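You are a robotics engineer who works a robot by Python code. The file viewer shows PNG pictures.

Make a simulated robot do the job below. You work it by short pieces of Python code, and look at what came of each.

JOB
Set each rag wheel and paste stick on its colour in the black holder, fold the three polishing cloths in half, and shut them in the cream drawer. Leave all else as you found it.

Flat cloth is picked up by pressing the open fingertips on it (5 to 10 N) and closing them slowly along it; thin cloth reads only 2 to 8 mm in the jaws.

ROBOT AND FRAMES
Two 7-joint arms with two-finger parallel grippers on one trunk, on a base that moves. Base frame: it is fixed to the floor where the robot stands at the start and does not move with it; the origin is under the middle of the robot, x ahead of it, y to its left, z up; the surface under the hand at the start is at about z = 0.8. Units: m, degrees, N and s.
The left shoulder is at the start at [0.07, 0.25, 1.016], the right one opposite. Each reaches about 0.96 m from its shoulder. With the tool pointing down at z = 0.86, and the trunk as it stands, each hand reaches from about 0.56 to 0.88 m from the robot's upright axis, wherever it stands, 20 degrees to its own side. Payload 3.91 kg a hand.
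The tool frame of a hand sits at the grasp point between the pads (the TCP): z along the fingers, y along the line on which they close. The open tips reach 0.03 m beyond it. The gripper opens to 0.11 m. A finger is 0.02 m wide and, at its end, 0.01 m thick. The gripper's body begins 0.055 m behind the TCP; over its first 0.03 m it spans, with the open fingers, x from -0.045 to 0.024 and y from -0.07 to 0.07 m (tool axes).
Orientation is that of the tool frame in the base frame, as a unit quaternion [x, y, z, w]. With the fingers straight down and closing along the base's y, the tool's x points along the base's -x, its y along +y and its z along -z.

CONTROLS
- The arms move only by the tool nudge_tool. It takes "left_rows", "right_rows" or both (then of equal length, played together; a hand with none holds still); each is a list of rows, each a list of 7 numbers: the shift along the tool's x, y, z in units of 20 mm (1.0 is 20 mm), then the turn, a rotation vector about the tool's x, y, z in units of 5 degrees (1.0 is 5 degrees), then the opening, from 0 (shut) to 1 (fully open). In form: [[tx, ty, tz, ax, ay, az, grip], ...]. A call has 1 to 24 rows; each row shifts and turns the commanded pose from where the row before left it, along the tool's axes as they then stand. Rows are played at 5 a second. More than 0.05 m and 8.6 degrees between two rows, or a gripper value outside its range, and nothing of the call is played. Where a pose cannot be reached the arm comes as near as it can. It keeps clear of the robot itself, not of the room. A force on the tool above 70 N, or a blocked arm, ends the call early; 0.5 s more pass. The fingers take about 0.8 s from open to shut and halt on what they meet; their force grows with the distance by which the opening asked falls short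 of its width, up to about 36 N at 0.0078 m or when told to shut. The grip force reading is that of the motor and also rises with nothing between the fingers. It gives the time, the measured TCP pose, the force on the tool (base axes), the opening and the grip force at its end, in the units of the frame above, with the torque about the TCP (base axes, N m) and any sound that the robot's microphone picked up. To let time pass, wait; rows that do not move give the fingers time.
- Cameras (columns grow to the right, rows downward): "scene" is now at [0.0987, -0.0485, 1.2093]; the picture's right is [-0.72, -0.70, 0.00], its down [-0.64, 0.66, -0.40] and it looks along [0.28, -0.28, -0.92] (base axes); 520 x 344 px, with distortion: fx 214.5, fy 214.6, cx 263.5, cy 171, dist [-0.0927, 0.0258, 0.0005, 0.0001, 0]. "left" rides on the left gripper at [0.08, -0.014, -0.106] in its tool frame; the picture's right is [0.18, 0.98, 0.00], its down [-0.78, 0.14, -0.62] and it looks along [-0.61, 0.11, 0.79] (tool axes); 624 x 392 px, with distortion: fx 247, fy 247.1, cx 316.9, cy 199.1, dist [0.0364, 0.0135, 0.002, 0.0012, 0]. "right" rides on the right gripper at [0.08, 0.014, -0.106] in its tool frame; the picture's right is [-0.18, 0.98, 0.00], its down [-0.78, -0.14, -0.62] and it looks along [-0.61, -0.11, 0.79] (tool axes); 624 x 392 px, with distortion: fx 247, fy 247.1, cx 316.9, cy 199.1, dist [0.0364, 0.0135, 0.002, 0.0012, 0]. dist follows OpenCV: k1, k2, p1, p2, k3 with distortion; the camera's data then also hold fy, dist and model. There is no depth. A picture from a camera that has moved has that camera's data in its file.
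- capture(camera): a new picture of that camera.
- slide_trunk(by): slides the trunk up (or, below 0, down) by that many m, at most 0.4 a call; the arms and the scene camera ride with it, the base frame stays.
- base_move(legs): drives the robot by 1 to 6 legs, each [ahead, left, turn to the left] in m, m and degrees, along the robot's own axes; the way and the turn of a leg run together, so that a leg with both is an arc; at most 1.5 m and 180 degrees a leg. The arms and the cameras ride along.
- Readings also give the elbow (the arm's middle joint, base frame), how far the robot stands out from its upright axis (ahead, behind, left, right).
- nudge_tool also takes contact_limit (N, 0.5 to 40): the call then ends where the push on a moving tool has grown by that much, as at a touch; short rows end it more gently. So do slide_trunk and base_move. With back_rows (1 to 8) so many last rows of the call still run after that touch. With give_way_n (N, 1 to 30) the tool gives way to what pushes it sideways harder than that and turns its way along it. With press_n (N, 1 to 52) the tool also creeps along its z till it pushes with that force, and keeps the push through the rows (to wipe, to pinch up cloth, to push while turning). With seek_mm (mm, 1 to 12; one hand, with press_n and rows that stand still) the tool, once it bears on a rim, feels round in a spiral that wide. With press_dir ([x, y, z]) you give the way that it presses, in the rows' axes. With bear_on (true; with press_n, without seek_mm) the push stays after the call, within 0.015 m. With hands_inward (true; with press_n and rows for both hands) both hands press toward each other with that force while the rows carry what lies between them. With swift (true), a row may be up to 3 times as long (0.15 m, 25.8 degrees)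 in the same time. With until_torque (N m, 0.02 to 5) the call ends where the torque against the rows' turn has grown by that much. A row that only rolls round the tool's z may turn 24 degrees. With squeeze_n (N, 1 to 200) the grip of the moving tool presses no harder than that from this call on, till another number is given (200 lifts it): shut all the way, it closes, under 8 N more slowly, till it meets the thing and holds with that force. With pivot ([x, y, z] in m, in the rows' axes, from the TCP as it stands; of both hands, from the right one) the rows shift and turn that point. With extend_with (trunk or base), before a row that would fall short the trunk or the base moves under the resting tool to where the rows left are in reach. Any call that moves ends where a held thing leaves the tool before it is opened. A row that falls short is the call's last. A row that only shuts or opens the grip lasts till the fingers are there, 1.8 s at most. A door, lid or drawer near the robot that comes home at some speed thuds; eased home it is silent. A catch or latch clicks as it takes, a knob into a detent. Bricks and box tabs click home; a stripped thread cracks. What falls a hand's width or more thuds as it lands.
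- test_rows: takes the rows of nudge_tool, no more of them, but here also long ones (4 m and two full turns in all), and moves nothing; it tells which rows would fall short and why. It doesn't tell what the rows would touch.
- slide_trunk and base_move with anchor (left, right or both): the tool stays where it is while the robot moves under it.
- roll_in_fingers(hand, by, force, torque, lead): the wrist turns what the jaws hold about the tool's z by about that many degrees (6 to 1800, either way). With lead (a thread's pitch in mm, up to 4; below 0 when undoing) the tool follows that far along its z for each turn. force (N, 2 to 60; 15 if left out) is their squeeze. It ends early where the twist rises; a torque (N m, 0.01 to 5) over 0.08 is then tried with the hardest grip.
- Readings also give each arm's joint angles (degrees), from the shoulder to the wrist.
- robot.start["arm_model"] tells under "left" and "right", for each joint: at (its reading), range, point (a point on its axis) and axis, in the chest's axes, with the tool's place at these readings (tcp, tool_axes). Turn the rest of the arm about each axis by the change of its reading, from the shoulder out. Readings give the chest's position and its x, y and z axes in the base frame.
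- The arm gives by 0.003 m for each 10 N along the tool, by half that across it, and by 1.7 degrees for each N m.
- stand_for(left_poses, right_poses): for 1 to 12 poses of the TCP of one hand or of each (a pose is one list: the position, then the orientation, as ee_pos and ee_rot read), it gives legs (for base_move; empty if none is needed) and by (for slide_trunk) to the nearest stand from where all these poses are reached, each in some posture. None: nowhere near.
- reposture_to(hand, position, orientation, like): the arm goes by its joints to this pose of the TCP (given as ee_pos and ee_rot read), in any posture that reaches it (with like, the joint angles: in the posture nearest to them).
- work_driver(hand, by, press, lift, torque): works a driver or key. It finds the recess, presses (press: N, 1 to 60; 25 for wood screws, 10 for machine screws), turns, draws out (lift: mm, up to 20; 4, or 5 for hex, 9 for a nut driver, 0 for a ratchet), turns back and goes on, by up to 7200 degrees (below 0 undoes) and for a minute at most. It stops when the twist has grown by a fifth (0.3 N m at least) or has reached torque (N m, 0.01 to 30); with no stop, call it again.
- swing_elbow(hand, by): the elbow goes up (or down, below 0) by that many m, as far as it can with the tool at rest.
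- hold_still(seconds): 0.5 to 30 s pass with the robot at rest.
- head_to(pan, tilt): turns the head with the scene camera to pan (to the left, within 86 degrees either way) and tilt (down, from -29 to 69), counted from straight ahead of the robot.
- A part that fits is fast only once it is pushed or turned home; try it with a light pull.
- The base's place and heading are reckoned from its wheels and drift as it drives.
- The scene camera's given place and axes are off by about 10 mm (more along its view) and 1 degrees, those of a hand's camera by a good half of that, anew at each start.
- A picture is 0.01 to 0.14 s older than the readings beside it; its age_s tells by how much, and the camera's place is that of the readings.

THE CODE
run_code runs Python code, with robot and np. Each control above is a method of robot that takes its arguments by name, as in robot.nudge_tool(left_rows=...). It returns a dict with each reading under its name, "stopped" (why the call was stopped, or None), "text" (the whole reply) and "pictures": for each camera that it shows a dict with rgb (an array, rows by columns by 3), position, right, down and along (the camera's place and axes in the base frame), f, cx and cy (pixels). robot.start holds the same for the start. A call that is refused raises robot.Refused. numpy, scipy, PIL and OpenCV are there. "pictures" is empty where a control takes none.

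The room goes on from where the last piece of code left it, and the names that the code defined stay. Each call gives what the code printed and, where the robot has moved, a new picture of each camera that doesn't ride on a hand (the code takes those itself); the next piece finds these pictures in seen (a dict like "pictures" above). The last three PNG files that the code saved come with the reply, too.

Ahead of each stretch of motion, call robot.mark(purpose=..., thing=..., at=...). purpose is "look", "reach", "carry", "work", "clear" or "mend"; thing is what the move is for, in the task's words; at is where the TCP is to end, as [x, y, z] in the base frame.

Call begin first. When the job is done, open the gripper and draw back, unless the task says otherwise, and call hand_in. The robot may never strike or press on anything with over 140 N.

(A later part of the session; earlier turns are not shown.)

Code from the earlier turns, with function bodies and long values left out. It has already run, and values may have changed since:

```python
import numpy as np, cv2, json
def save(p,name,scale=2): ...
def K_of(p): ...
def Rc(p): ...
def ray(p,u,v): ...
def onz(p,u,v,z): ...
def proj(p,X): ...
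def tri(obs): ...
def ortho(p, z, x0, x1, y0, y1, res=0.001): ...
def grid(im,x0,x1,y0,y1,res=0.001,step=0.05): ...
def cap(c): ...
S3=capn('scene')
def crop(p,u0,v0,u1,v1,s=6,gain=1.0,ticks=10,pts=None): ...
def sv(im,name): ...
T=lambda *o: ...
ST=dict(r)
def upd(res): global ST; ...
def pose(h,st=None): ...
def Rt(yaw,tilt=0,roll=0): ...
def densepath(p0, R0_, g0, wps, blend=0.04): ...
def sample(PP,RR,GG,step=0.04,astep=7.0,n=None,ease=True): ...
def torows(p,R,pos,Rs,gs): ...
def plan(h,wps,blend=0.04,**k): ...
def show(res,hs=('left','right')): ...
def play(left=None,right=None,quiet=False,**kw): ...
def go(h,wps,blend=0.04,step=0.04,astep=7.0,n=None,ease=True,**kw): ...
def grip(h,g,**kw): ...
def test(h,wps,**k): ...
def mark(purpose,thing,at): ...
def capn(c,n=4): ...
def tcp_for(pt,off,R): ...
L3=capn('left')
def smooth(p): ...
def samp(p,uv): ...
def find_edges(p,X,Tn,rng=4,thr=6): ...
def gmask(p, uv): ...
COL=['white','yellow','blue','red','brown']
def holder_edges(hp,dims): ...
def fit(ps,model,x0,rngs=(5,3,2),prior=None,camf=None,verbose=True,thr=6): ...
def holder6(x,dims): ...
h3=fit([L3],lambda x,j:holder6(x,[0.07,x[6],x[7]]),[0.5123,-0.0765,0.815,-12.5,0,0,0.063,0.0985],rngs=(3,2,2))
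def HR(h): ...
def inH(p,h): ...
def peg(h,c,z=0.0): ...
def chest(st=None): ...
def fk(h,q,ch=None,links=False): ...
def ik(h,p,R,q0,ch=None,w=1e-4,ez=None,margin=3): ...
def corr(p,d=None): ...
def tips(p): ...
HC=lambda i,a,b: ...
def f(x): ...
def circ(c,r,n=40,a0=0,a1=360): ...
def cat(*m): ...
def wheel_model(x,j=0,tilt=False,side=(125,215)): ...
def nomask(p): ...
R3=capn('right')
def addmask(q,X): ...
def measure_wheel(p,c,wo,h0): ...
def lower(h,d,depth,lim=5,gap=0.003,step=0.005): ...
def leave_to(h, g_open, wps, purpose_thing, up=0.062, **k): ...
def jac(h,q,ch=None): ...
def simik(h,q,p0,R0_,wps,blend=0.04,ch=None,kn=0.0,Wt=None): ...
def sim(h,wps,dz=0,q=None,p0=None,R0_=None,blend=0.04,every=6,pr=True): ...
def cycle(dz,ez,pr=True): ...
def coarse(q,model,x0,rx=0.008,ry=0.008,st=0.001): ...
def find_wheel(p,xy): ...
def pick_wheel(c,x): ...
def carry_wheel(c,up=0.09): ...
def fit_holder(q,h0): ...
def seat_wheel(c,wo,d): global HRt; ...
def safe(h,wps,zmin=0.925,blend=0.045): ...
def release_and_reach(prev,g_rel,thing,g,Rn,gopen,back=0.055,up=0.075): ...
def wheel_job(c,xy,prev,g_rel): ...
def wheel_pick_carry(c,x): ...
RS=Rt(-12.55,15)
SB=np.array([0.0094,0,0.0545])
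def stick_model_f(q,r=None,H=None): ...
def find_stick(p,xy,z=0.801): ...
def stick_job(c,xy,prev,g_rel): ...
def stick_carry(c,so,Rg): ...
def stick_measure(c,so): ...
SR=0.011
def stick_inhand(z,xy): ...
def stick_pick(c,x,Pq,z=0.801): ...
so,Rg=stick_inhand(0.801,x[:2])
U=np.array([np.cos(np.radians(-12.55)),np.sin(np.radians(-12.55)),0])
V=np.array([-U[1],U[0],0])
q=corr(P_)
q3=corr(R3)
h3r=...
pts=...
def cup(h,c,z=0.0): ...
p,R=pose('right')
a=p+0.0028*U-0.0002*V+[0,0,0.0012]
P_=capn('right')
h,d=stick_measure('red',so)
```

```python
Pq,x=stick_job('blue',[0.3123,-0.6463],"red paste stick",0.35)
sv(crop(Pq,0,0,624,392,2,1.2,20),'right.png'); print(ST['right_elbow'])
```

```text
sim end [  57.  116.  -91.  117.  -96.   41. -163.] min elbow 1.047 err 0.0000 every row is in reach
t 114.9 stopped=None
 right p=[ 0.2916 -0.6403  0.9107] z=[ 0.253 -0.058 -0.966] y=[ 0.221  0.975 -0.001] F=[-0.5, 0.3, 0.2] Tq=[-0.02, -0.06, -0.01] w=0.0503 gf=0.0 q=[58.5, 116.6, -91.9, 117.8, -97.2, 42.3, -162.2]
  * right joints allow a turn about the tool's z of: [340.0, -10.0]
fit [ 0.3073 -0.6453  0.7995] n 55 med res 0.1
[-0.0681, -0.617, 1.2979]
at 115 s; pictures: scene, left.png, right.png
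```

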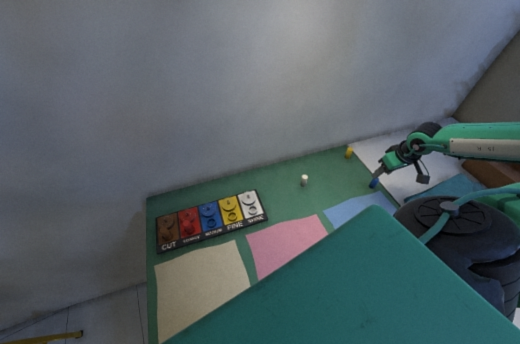

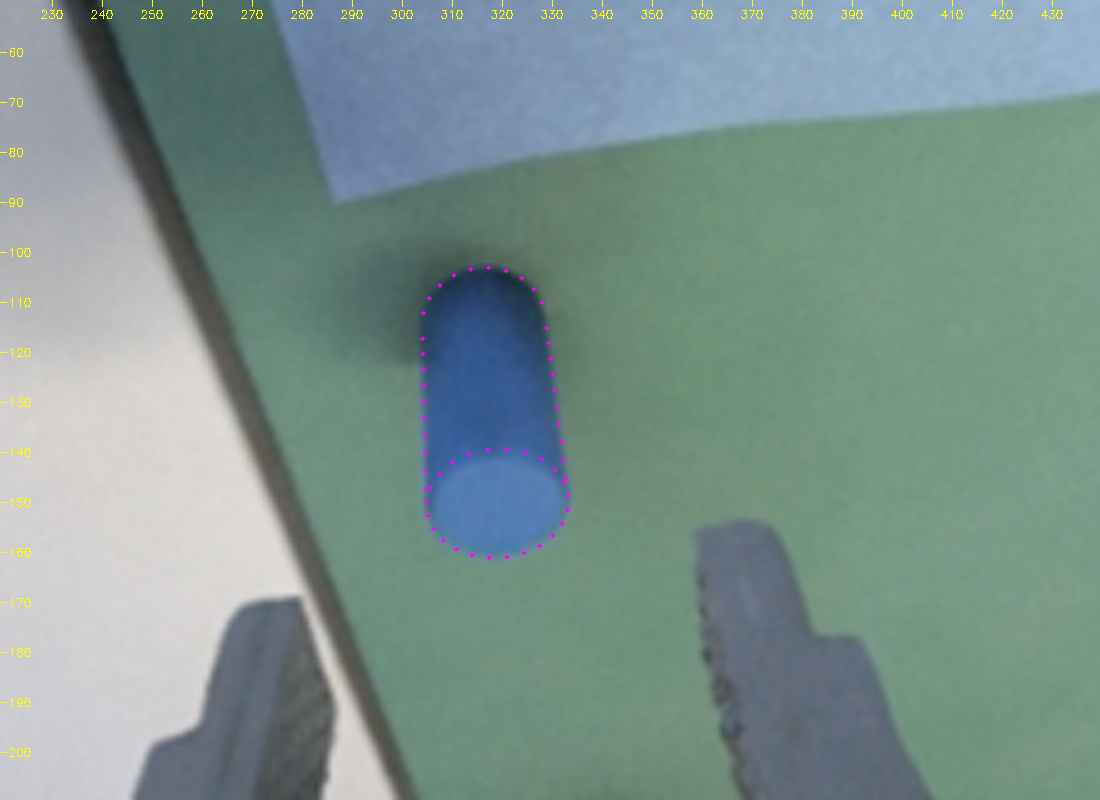

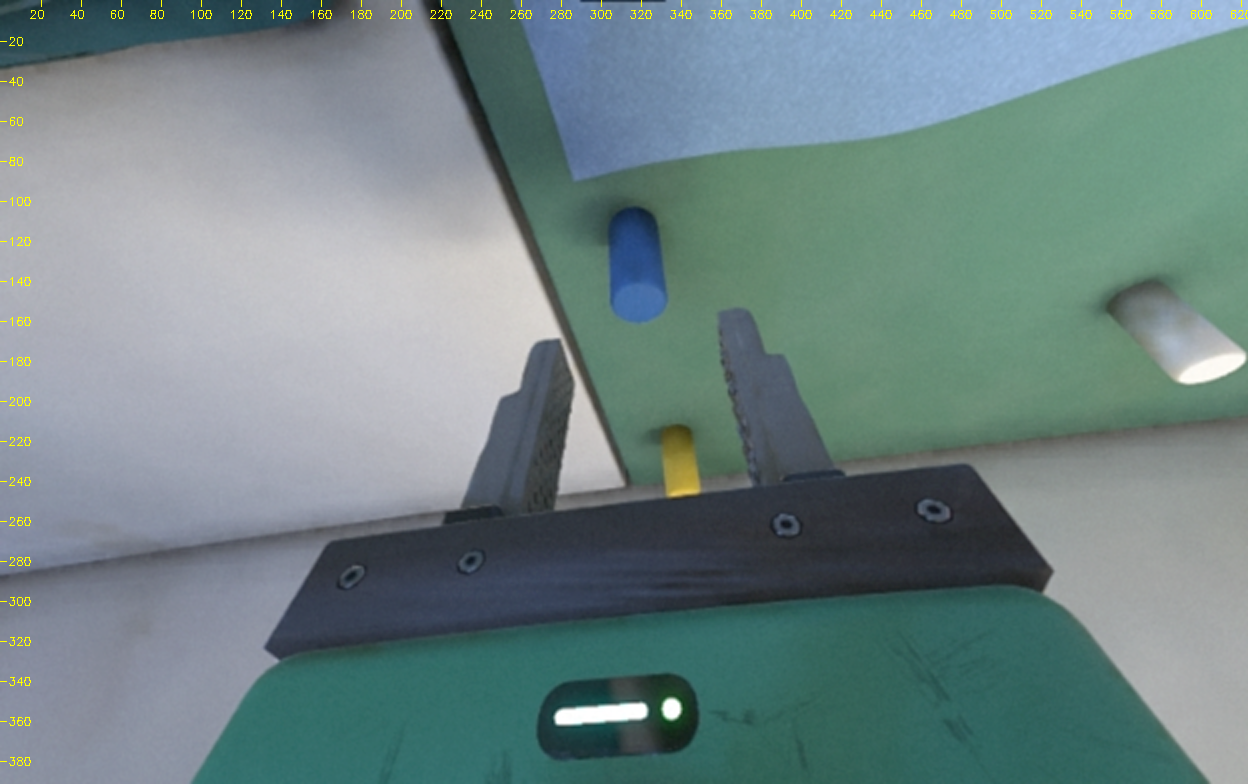

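```python
def stick_inhand(z,xy):
    q=corr(capn('right',6)); q['mask']=np.zeros(q['rgb'].shape[:2],np.uint8); m=stick_model_f(q)
    idx=np.r_[0:4,19:24,24:34,34:37,44:47]
    m2=lambda x,j=0: tuple(a[idx] for a in m(np.r_[x[:3],SR,0.0478]))
    xs=fit([q],m2,np.r_[xy,z],rngs=(4,2,2),thr=4,prior=lambda x:[(x[2]-z)*150])
    sv(crop(q,220,70,440,230,4,1.4,10,pts=proj(q,m2(xs)[0])),'left.png')
    so=q['tR'].T@(xs-q['tp']); print('in hand',so); return so,q['tR'].copy()
def stick_pick(c,x,Pq):
    assert abs(x[2]-0.801)<0.004
    go('right',[(x-RS@SB,RS,0.38)],step=0.022,quiet=True)
    res=grip('right',0.0,squeeze_n=10); assert 0.018<res['right_grip_width']<0.024
    return stick_inhand((x[2]+0.801)/2,x[:2])
so,Rg=stick_pick('blue',x,Pq)
assert np.linalg.norm(so-SB)<0.005
h,d=stick_carry('blue',so,Rg)
```

```text
t 118.0 stopped=None
 right p=[ 0.3031 -0.6446  0.8539] z=[ 0.248 -0.053 -0.967] y=[0.218 0.976 0.002] F=[-0.3, 0.2, 0.2] Tq=[0.0, -0.05, 0.0] w=0.0215 gf=9.8 q=[58.0, 109.9, -98.2, 112.7, -102.2, 36.5, -158.5]
  * left_mean force: [-0.18, 0.01, -0.6]
  * right_mean force: [-0.38, 0.13, 0.11]
  * right joints allow a turn about the tool's z of: [340.0, -10.0]
fit [ 0.3066 -0.6459  0.801 ] n 26 med res 0.09
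in hand [ 0.0099 -0.0007  0.0521]
sim end [  65.   30.  -85.  118. -128.   95.  -81.] min elbow 1.065 err 0.0000 every row is in reach
t 123.0 stopped=None
 right p=[ 0.4791 -0.0713  0.8906] z=[ 0.253 -0.056 -0.966] y=[0.219 0.976 0.001] F=[-0.4, 0.3, -0.4] Tq=[-0.03, -0.04, -0.01] w=0.0215 gf=9.9 q=[64.7, 29.6, -85.7, 118.7, -128.4, 95.5, -80.9]
  * right joints allow a turn about the tool's z of: [270.0, -110.0]
fit [  0.5143  -0.0812   0.8123 -12.8868   0.0332  -0.0979] n 104 med res 0.08
cup rim - stick base (mm) [ -0.   -1.4 -11. ]
at 123 s; pictures: scene, left.png, right.png
```

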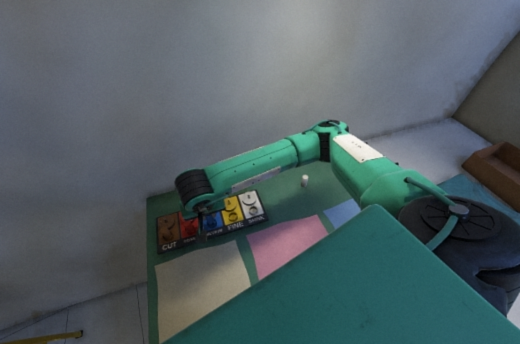

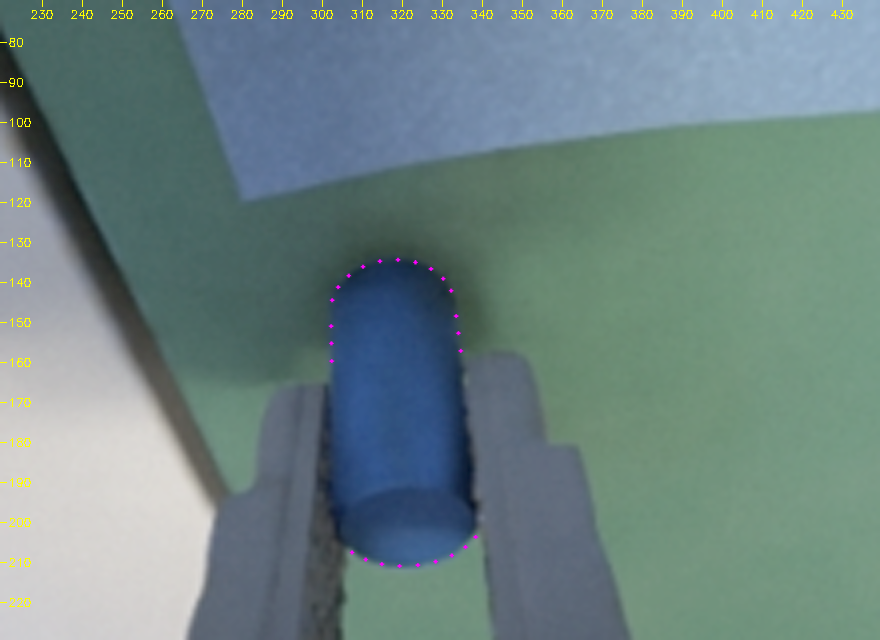

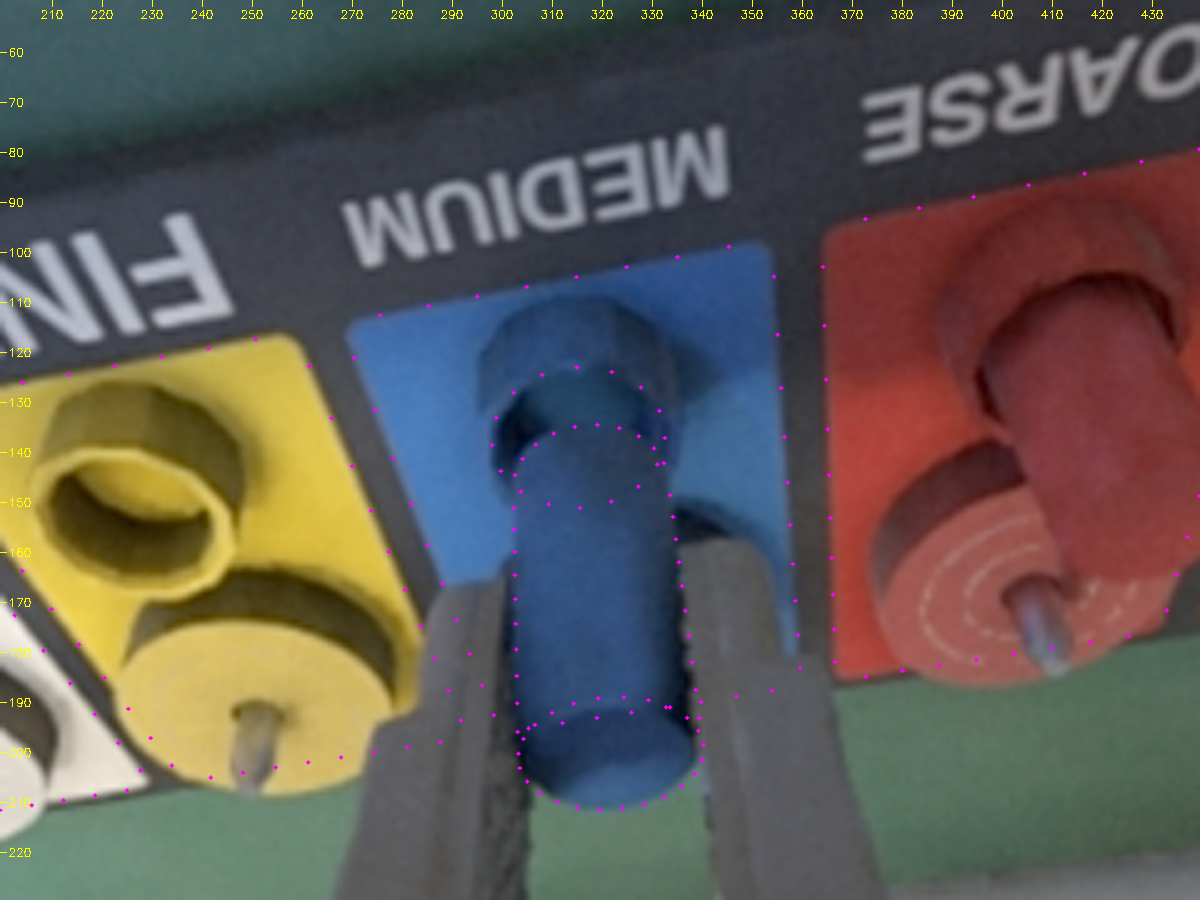

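```python
HRt=np.r_[h[:4],0,0]
rem=lower('right',d+0.0007*U,0.0145,lim=6,gap=0.005,step=0.004)
sv(crop(capn('right'),270,100,370,220,8,1.5,10),'scene.png')
h,d=stick_measure('blue',so)
```

```text
t 124.7 stopped=None
 right p=[ 0.4794 -0.073   0.865 ] z=[ 0.255 -0.056 -0.965] y=[0.219 0.976 0.001] F=[-0.7, -0.5, 2.6] Tq=[-0.04, -0.06, 0.01] w=0.0215 gf=9.7 q=[62.9, 29.8, -87.5, 117.1, -131.0, 93.1, -81.2]
  * right joints allow a turn about the tool's z of: [280.0, -120.0]
left to go (mm) [0.4 0.2 0.1]
fit [  0.5145  -0.0811   0.8124 -12.8834   0.0294  -0.0993] n 94 med res 0.07
cup rim - stick base (mm) [-0.4  0.1 14.2]
at 125 s; pictures: scene, scene.png, right.png
```

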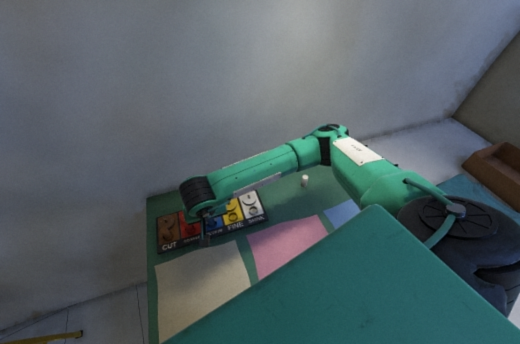

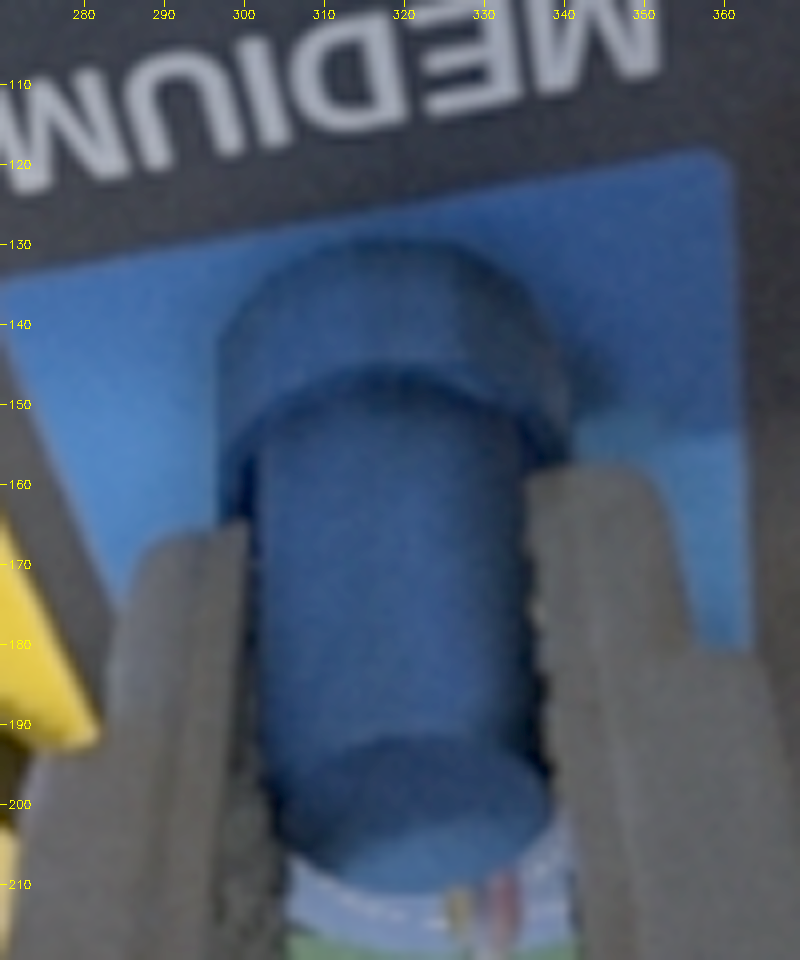

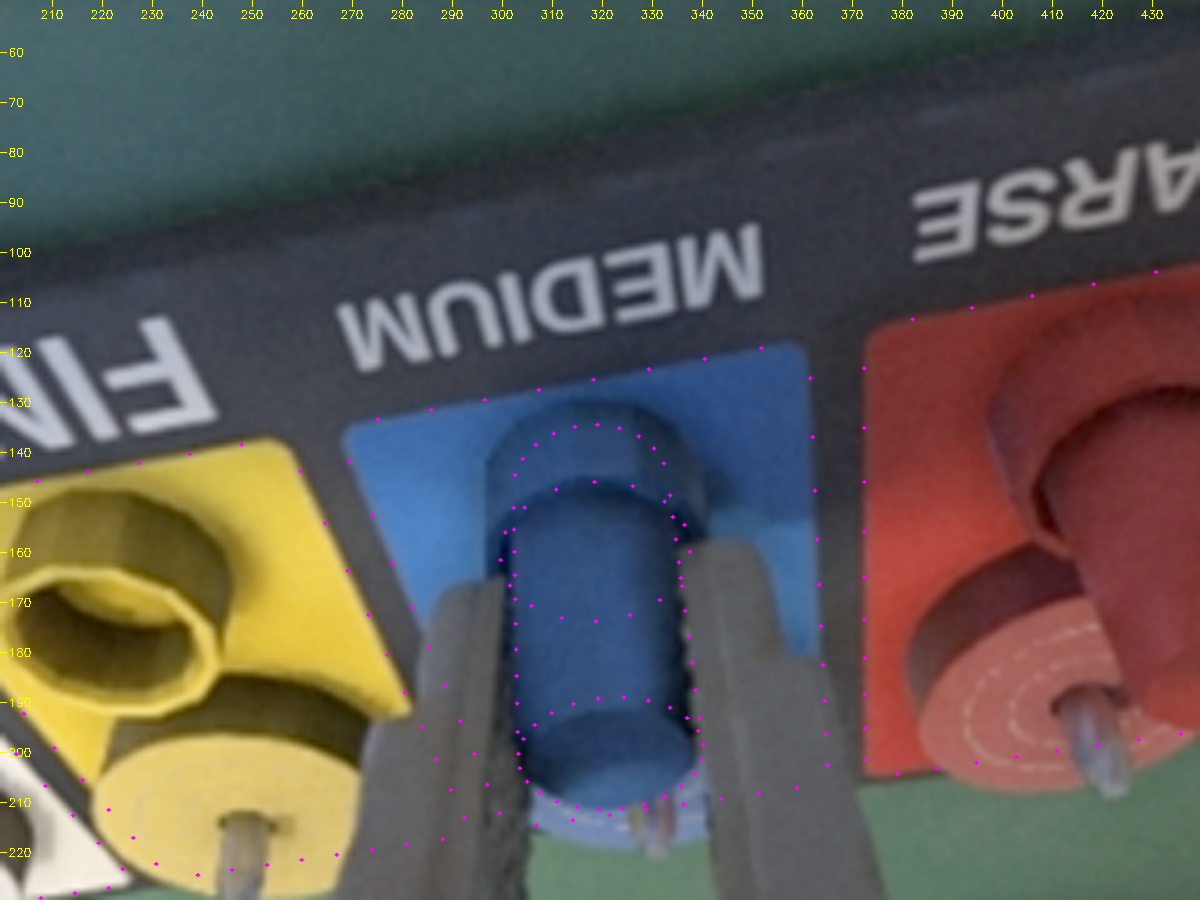

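```python
Pq,x=stick_job('yellow',[0.468,-0.685],"blue paste stick",0.35)
so,Rg=stick_pick('yellow',x,Pq)
assert np.linalg.norm(so-SB)<0.005
h,d=stick_carry('yellow',so,Rg)
```

```text
sim end [  62.   96.  -83.   95.  -93.   54. -166.] min elbow 1.058 err 0.0000 every row is in reach
t 130.2 stopped=None
 right p=[ 0.4511 -0.6794  0.91  ] z=[ 0.25  -0.053 -0.967] y=[0.212 0.977 0.002] F=[-0.6, 0.1, 0.0] Tq=[0.01, -0.06, 0.0] w=0.0503 gf=0.1 q=[56.5, 95.5, -77.8, 95.6, -92.7, 54.2, -165.6]
  * right joints allow a turn about the tool's z of: [330.0, 0.0]
fit [ 0.4686 -0.6825  0.8009] n 55 med res 0.08
t 133.5 stopped=None
 right p=[ 0.4639 -0.682   0.8565] z=[ 0.249 -0.057 -0.967] y=[ 0.219  0.976 -0.002] F=[-0.4, 0.2, 0.0] Tq=[-0.01, -0.04, -0.01] w=0.0215 gf=10.4 q=[53.0, 90.7, -79.9, 90.6, -94.3, 48.6, -164.9]
  * left_mean force: [-0.01, 0.07, -0.99]
  * right_mean force: [-0.52, 0.13, 0.07]
  * right joints allow a turn about the tool's z of: [330.0, 0.0]
fit [ 0.4685 -0.6836  0.8021] n 26 med res 0.08
in hand [ 0.0095 -0.0009  0.0536]
sim end [  59.   40.  -80.  126. -130.   96.  -87.] min elbow 1.056 err 0.0000 every row is in reach
t 138.3 stopped=None
 right p=[ 0.4632 -0.1401  0.8906] z=[ 0.253 -0.058 -0.966] y=[ 0.219  0.976 -0.001] F=[-0.5, 0.2, -0.3] Tq=[-0.01, -0.05, -0.01] w=0.0215 gf=9.8 q=[63.2, 40.6, -84.9, 125.7, -128.9, 93.2, -84.3]
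  * right joints allow a turn about the tool's z of: [280.0, -110.0]
fit [  0.5141  -0.0812   0.8125 -12.8468  -0.0202  -0.1286] n 86 med res 0.06
cup rim - stick base (mm) [-0.7 -0.5 -9.7]
at 138 s; pictures: scene, left.png, right.png
```

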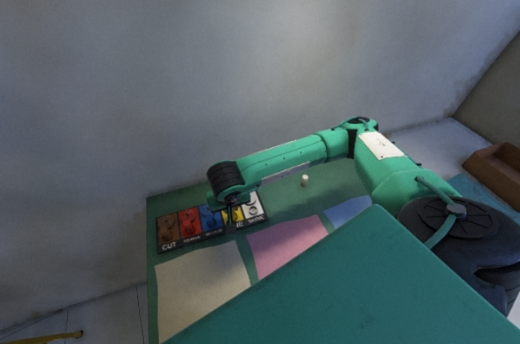

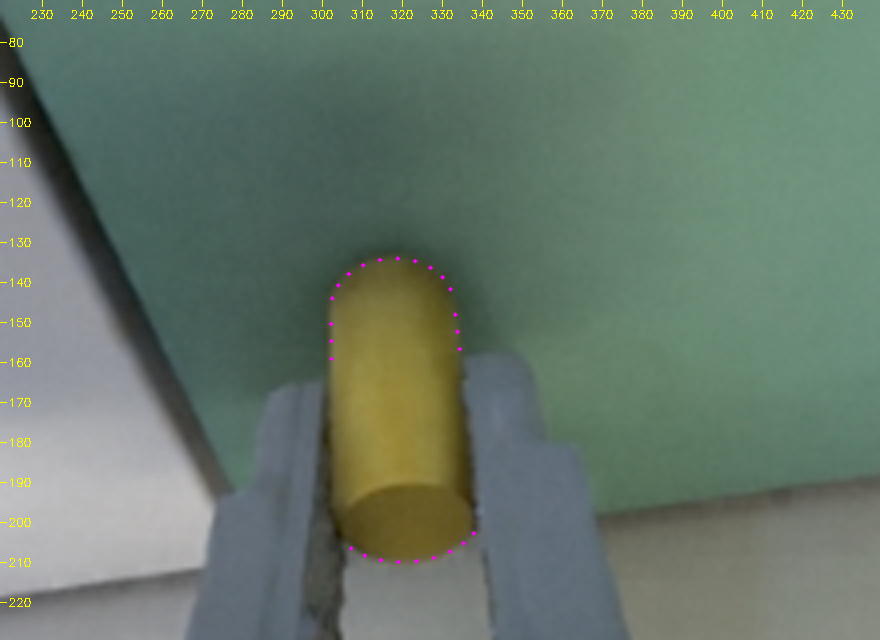

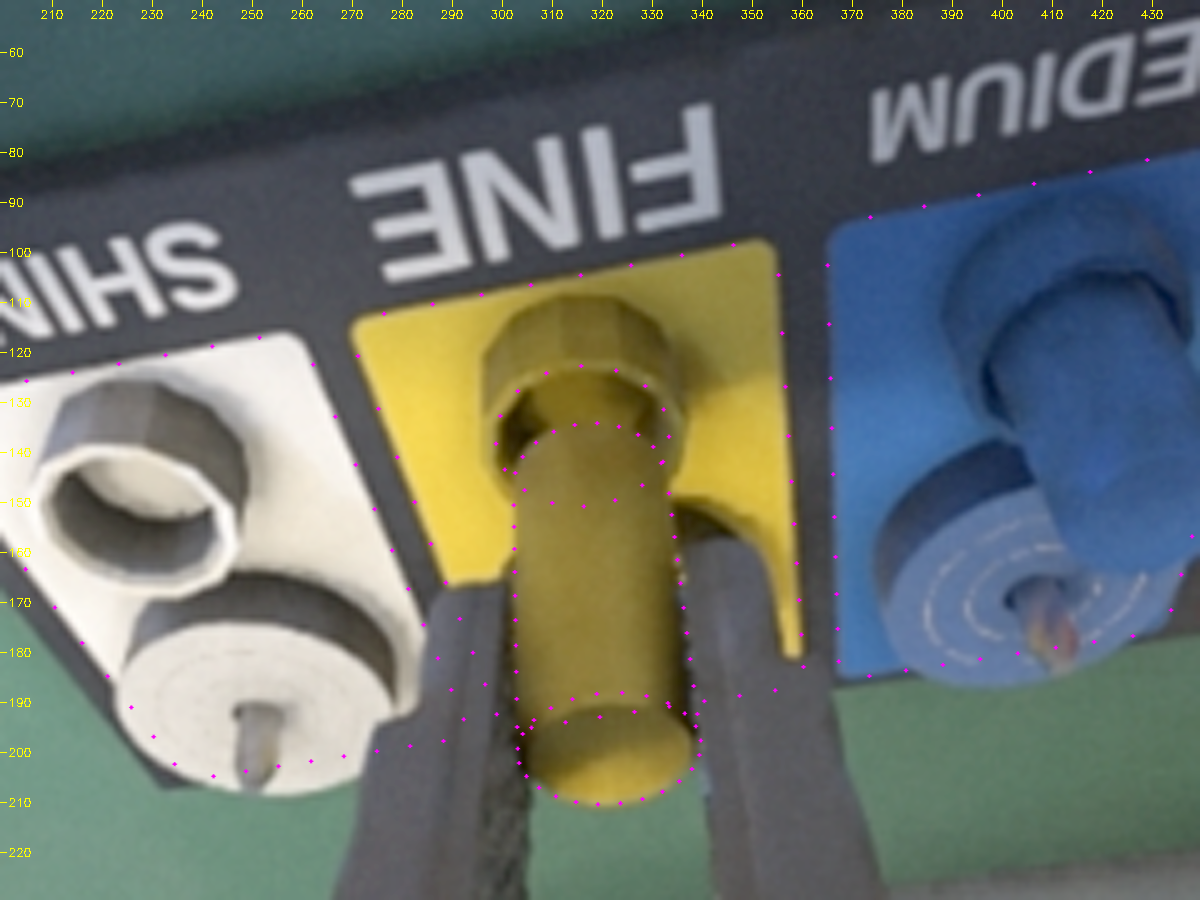

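```python
HRt=np.r_[h[:4],0,0]
rem=lower('right',d+0.0007*U,0.0142,lim=6,gap=0.005,step=0.004)
sv(crop(capn('right'),270,100,370,220,6,1.5,10),'scene.png')
assert abs(rem[2])<0.0025
Pq,x=stick_job('white',[0.4548,-0.431],"yellow paste stick",0.35)
so,Rg=stick_pick('white',x,Pq)
assert np.linalg.norm(so-SB)<0.005
h,d=stick_carry('white',so,Rg)
```

```text
t 139.9 stopped=None
 right p=[ 0.4629 -0.141   0.8665] z=[ 0.253 -0.06  -0.966] y=[ 0.219  0.976 -0.003] F=[-0.1, 0.1, -0.3] Tq=[0.02, -0.04, 0.0] w=0.0215 gf=10.6 q=[61.3, 40.6, -86.5, 124.2, -131.7, 91.1, -84.5]
  * right joints allow a turn about the tool's z of: [290.0, -120.0]
left to go (mm) [0.3 0.3 0.2]
sim end [  61.   86.  -81.  128. -118.   67. -120.] min elbow 1.068 err 0.0000 every row is in reach
t 143.8 stopped=None
 right p=[ 0.4368 -0.4262  0.9094] z=[ 0.259 -0.056 -0.964] y=[0.215 0.977 0.001] F=[-0.7, 0.1, -0.1] Tq=[0.01, -0.08, 0.0] w=0.0495 gf=0.0 q=[58.8, 85.8, -79.4, 127.8, -118.6, 67.2, -119.3]
  * right joints allow a turn about the tool's z of: [290.0, -50.0]
fit [ 0.4647 -0.4335  0.7898] n 55 med res 0.21
Traceback (most recent call last):
  File "code57", line 7, in <module>
    so,Rg=stick_pick('white',x,Pq)
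          ~~~~~~~~~~^^^^^^^^^^^^^^
  File "code54", line 10, in stick_pick
    assert abs(x[2]-0.801)<0.004
           ^^^^^^^^^^^^^^^^^^^^^
AssertionError
at 144 s; pictures: scene, scene.png, left.png
```

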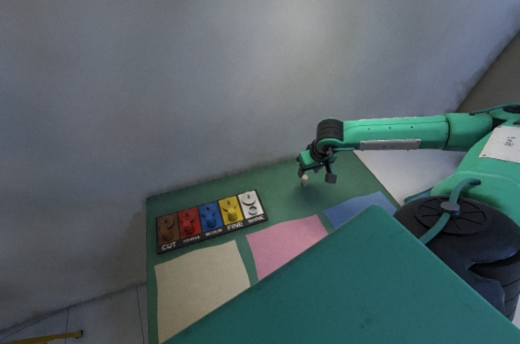

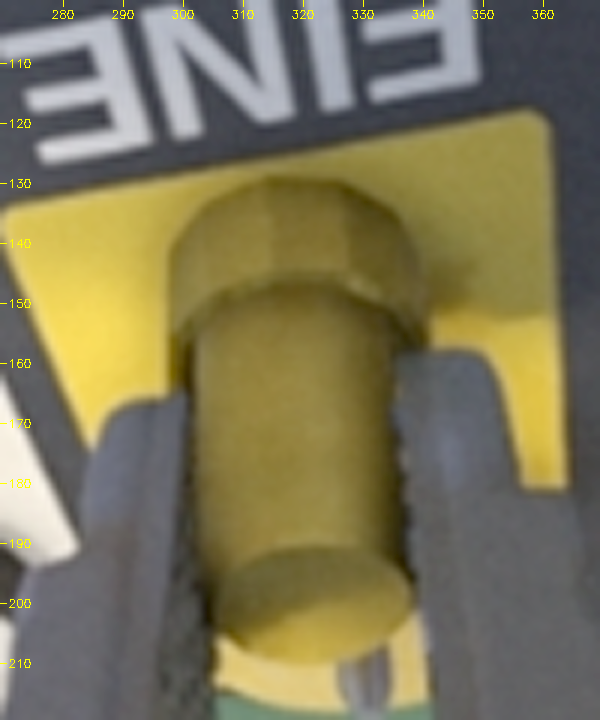

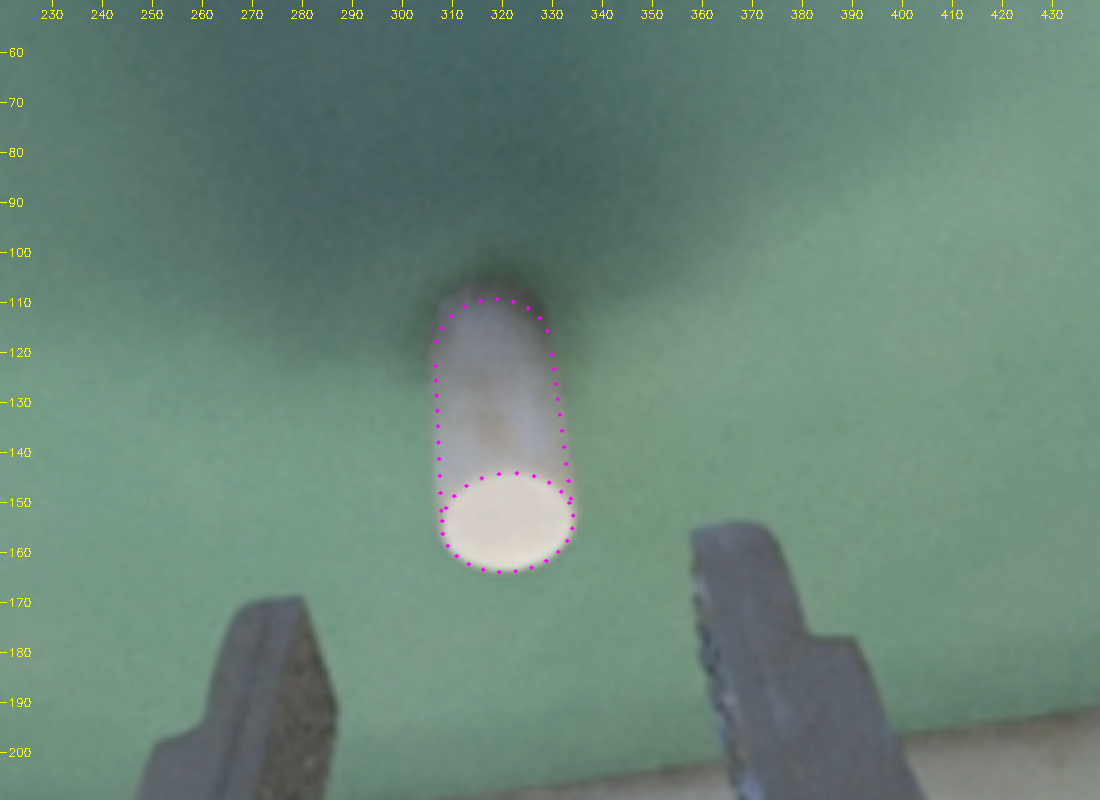

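```python
q=corr(Pq); m=stick_model_f(q); idx=np.r_[0:5,19:24,34:54]
x=fit([q],lambda x,j=0: tuple(a[idx] for a in m(np.r_[x,0.8005,SR,0.0478])),[0.4548,-0.431],rngs=(4,2,2),thr=4); x=np.r_[x,0.8005]
go('right',[(x-RS@SB,RS,0.38)],step=0.022,quiet=True)
res=grip('right',0.0,squeeze_n=10); assert 0.018<res['right_grip_width']<0.024
q=corr(capn('right',6)); q['mask']=np.zeros(q['rgb'].shape[:2],np.uint8); m=stick_model_f(q); idx=np.r_[0:3,20:24,35:37,45:47]
xs=fit([q],lambda x,j=0: tuple(a[idx] for a in m(np.r_[x,0.801,SR,0.0478])),x[:2],rngs=(3,2,2),thr=4); xs=np.r_[xs,0.801]
sv(crop(q,270,100,370,230,7,1.4,10,pts=proj(q,m(np.r_[xs,SR,0.0478])[0])),'left.png')
so=q['tR'].T@(xs-q['tp']); Rg=q['tR'].copy(); print(so)
assert np.linalg.norm(so-SB)<0.004
h,d=stick_carry('white',so,Rg)
```

```text
fit [ 0.4546 -0.4301] n 30 med res 0.11
t 147.0 stopped=None
 right p=[ 0.4493 -0.4288  0.8559] z=[ 0.244 -0.054 -0.968] y=[ 0.215  0.977 -0.001] F=[-2.0, 0.7, 2.3] Tq=[0.04, -0.01, 0.0] w=0.0215 gf=6.1 q=[54.6, 81.4, -81.6, 121.9, -122.9, 62.9, -118.7]
  * left_mean force: [0.13, 0.15, -0.57]
  * right_mean force: [-0.71, 0.18, 0.32]
  * right joints allow a turn about the tool's z of: [290.0, -50.0]
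fit [ 0.4552 -0.4306] n 11 med res 0.16
[ 0.0081 -0.0006  0.0547]
sim end [  60.   52.  -81.  131. -128.   90.  -91.] min elbow 1.088 err 0.0000 every row is in reach
t 149.8 stopped=None
 right p=[ 0.4464 -0.2081  0.8927] z=[ 0.243 -0.058 -0.968] y=[ 0.215  0.977 -0.005] F=[-0.5, 0.2, -0.3] Tq=[-0.01, -0.04, -0.01] w=0.0215 gf=5.9 q=[61.9, 52.4, -83.8, 130.8, -128.1, 89.0, -89.6]
  * right joints allow a turn about the tool's z of: [290.0, -90.0]
fit [  0.5138  -0.0809   0.8126 -12.8498   0.0277  -0.0662] n 66 med res 0.06
cup rim - stick base (mm) [ -0.9  -0.1 -10.7]
at 150 s; pictures: scene, left.png, right.png
```

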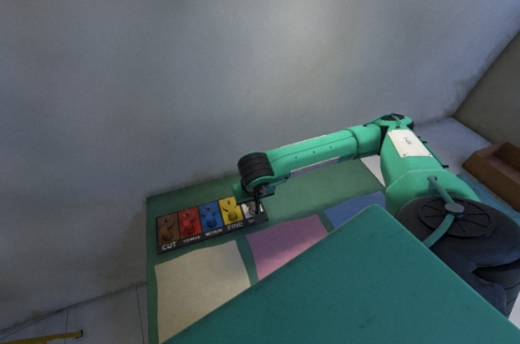

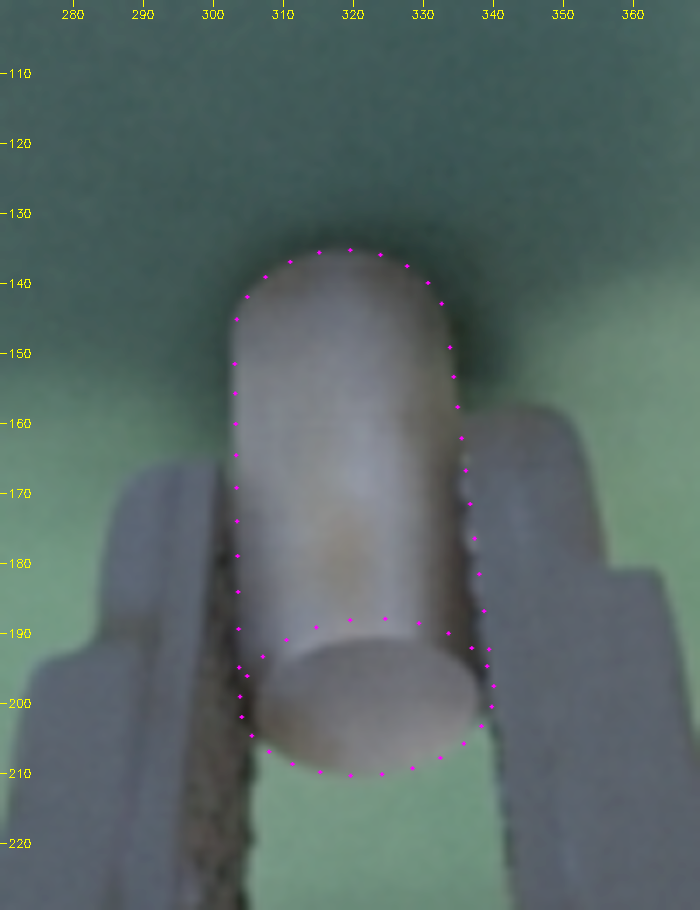

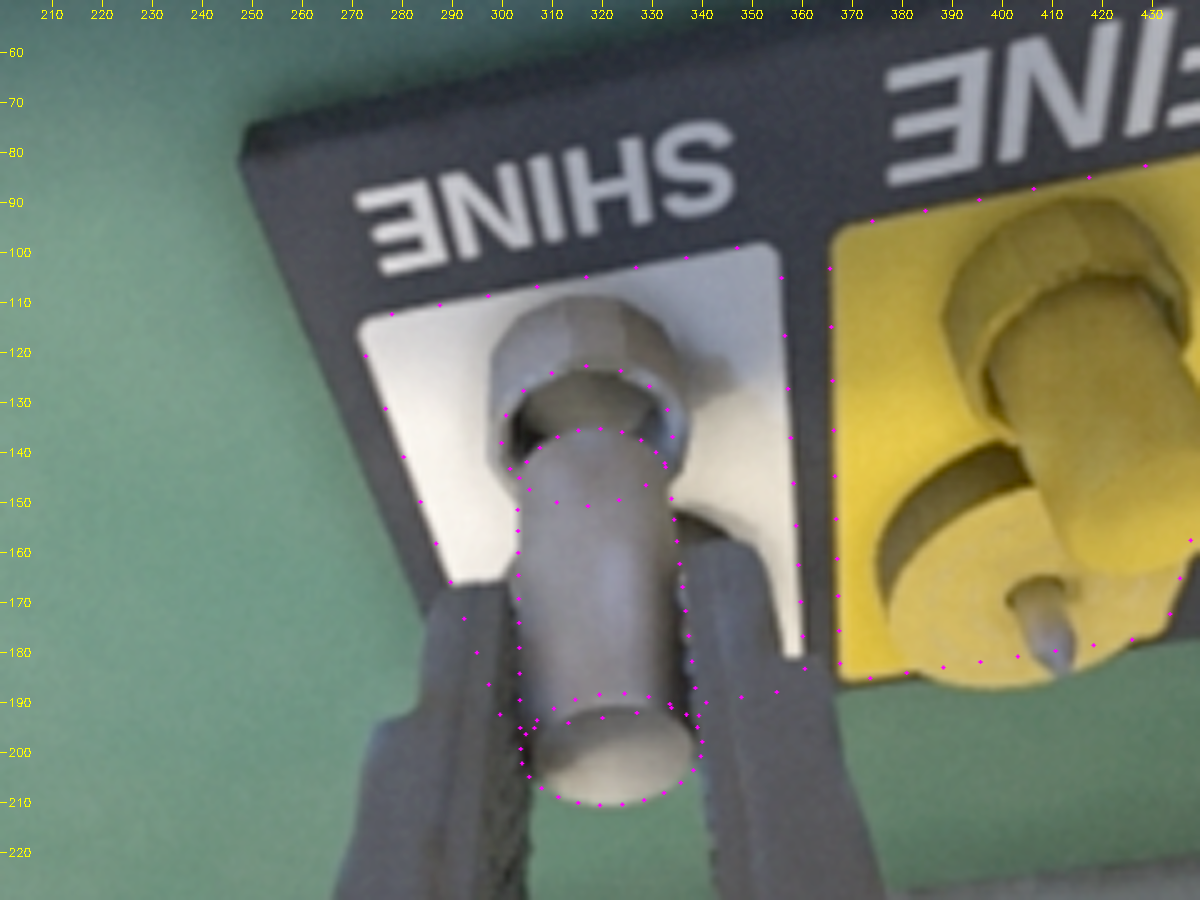

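```python
HRt=np.r_[h[:4],0,0]
rem=lower('right',d+0.0007*U,0.0142,lim=6,gap=0.005,step=0.004)
sv(crop(capn('right'),270,100,370,220,6,1.5,10),'scene.png')
Lp=capn('left'); sv(crop(Lp,0,0,624,392,2,1.2,20),'left.png')
box=(0.0,0.7,-0.8,0.35)
sv(grid(ortho(S3,0.802,*box),*box),'right.png')
```

```text
t 151.6 stopped=None
 right p=[ 0.4462 -0.2089  0.8686] z=[ 0.243 -0.056 -0.968] y=[ 0.215  0.977 -0.003] F=[0.1, 0.4, 1.5] Tq=[0.05, -0.08, 0.01] w=0.0215 gf=6.6 q=[59.8, 52.2, -85.3, 129.2, -131.2, 86.8, -89.7]
  * right joints allow a turn about the tool's z of: [300.0, -90.0]
left to go (mm) [-0.1  0.5 -0.8]
at 152 s; pictures: scene, scene.png, left.png, right.png
```

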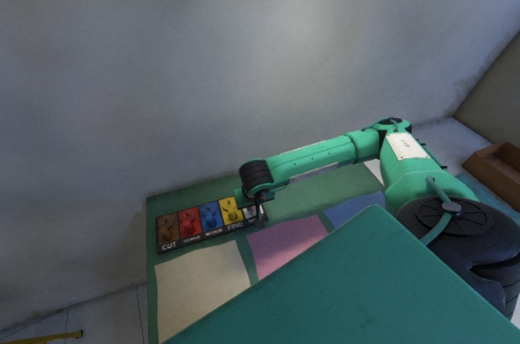

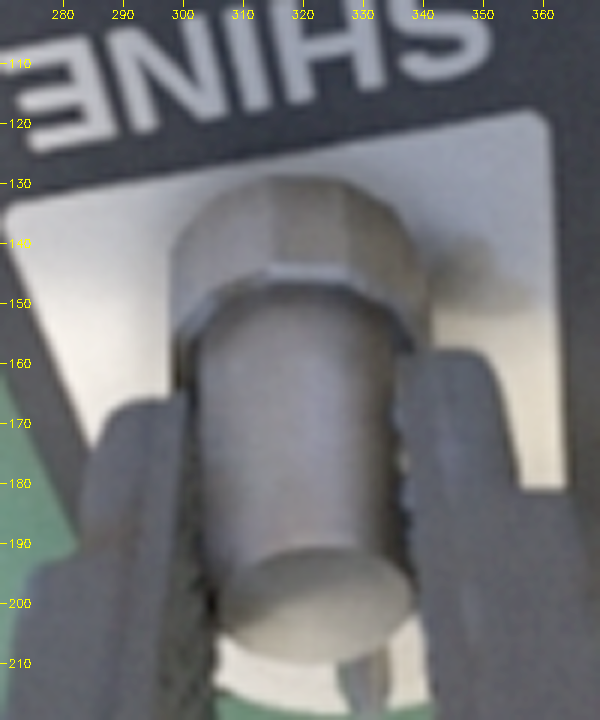

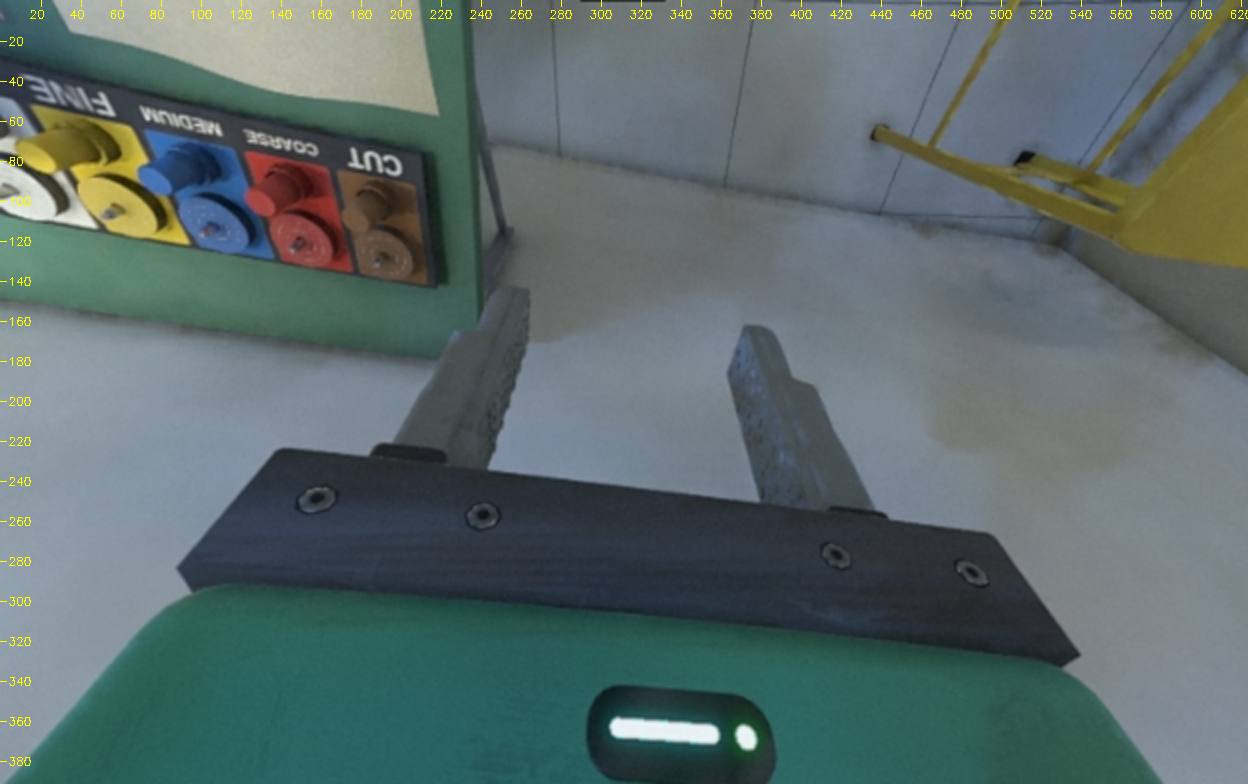

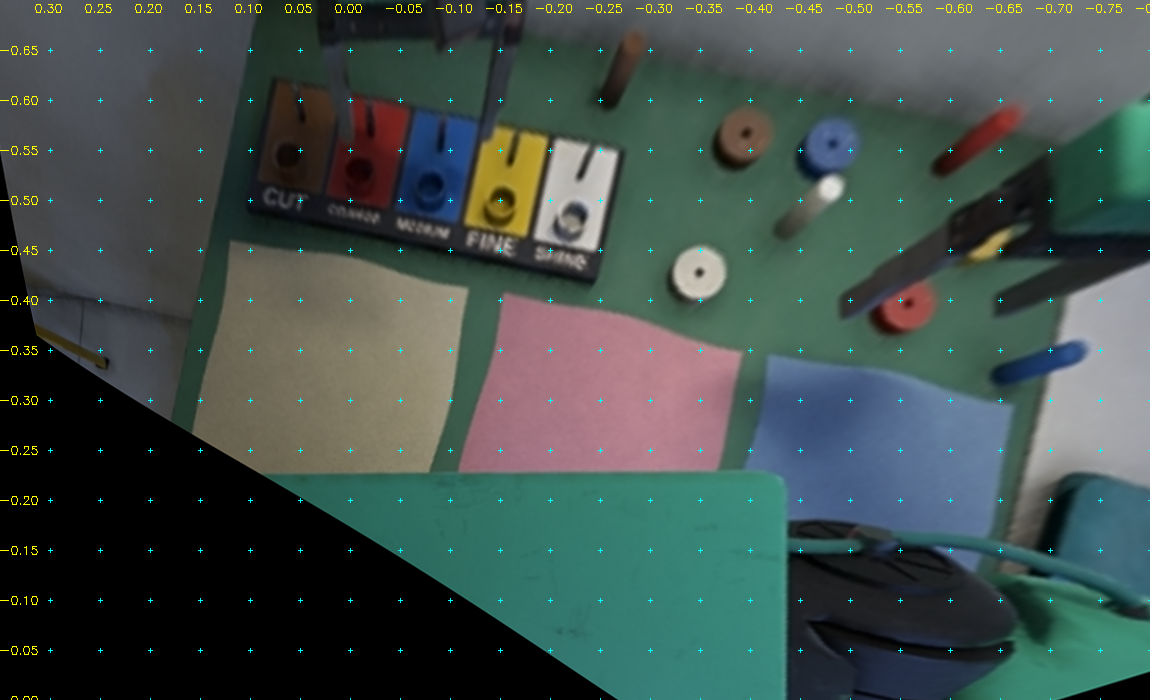

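```python
p,R=pose('right')
up=np.array([0.46,-0.24,1.04])
wps=[(p+[-0.004,0,0.075],R,0.35),(up,Rt(0,5),0.5)]
safe('right',wps)
mark("clear","white paste stick",up)
grip('right',0.35,quiet=True); go('right',wps)
Rh=capn('right'); sv(crop(Rh,0,0,624,392,2,1.2,20),'right.png')
mark("reach","polishing cloths",[0.03,-0.375,1.04])
res=upd(robot.base_move(legs=[[-0.37,-0.085,-12.3]])); show(res); print(res['robot x, y, heading'])
```

```text
sim end [  77.   57.  -72.  129.  -96.   98. -111.] min elbow 1.089 err 0.0000 every row is in reach
t 154.1 stopped=None
 right p=[ 0.4604 -0.2412  1.0407] z=[ 0.082  0.004 -0.997] y=[-0.     1.     0.004] F=[-0.2, 0.2, 0.0] Tq=[-0.02, -0.01, -0.01] w=0.0534 gf=0.1 q=[76.4, 57.4, -71.1, 128.5, -95.7, 98.4, -111.0]
  * right joints allow a turn about the tool's z of: [280.0, -60.0]
t 156.9 stopped=None
 left p=[0.1227 0.1549 1.1602] z=[ 0.079 -0.042 -0.996] y=[ 0.428  0.904 -0.005] F=[0.2, 0.3, -0.6] Tq=[-0.03, 0.01, -0.01] w=0.0651 gf=0.1 q=[99.8, 67.4, -76.8, 127.0, 103.0, -101.7, 48.7]
 right p=[ 0.0223 -0.3791  1.0407] z=[ 0.083 -0.015 -0.996] y=[0.221 0.975 0.003] F=[-0.3, 0.0, -0.2] Tq=[0.0, -0.03, 0.0] w=0.0534 gf=0.0 q=[76.4, 57.4, -71.1, 128.6, -95.8, 98.4, -110.9]
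[-0.3693, -0.0434, -12.4]
at 157 s; pictures: scene, right.png
```

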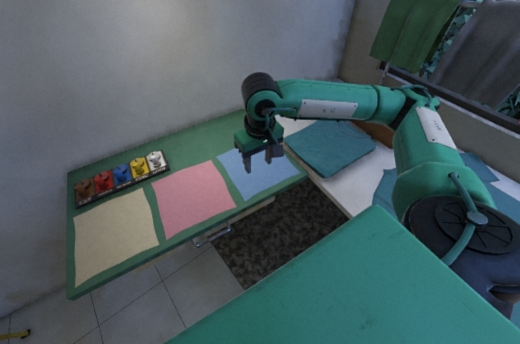

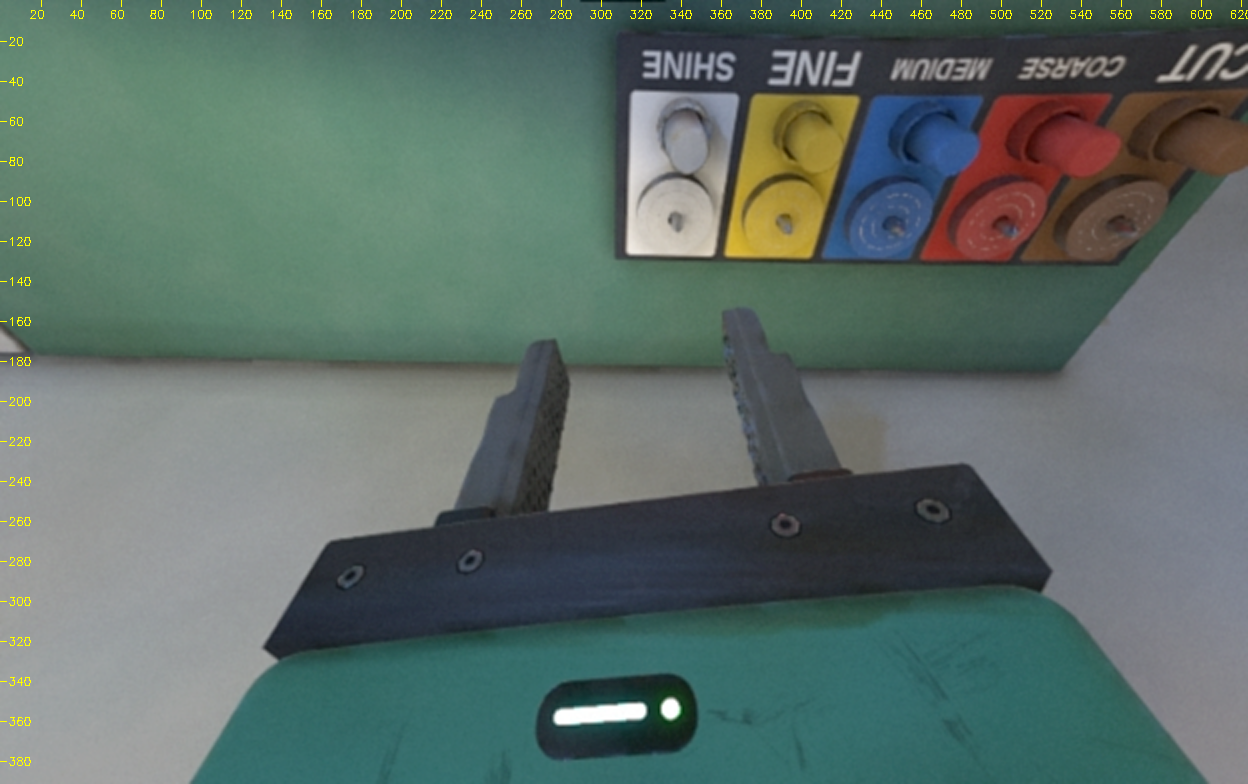

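```python
S4=capn('scene',8);L5=capn('left',6);R8=capn('right',6)
sv(crop(S4,50,110,330,310,4,1.4,20),'scene.png')
sv(crop(L5,0,0,624,392,2,1.2,20),'left.png')
sv(crop(R8,0,0,624,392,2,1.3,20),'right.png')
```

```text
at 157 s; pictures: scene.png, left.png, right.png
```

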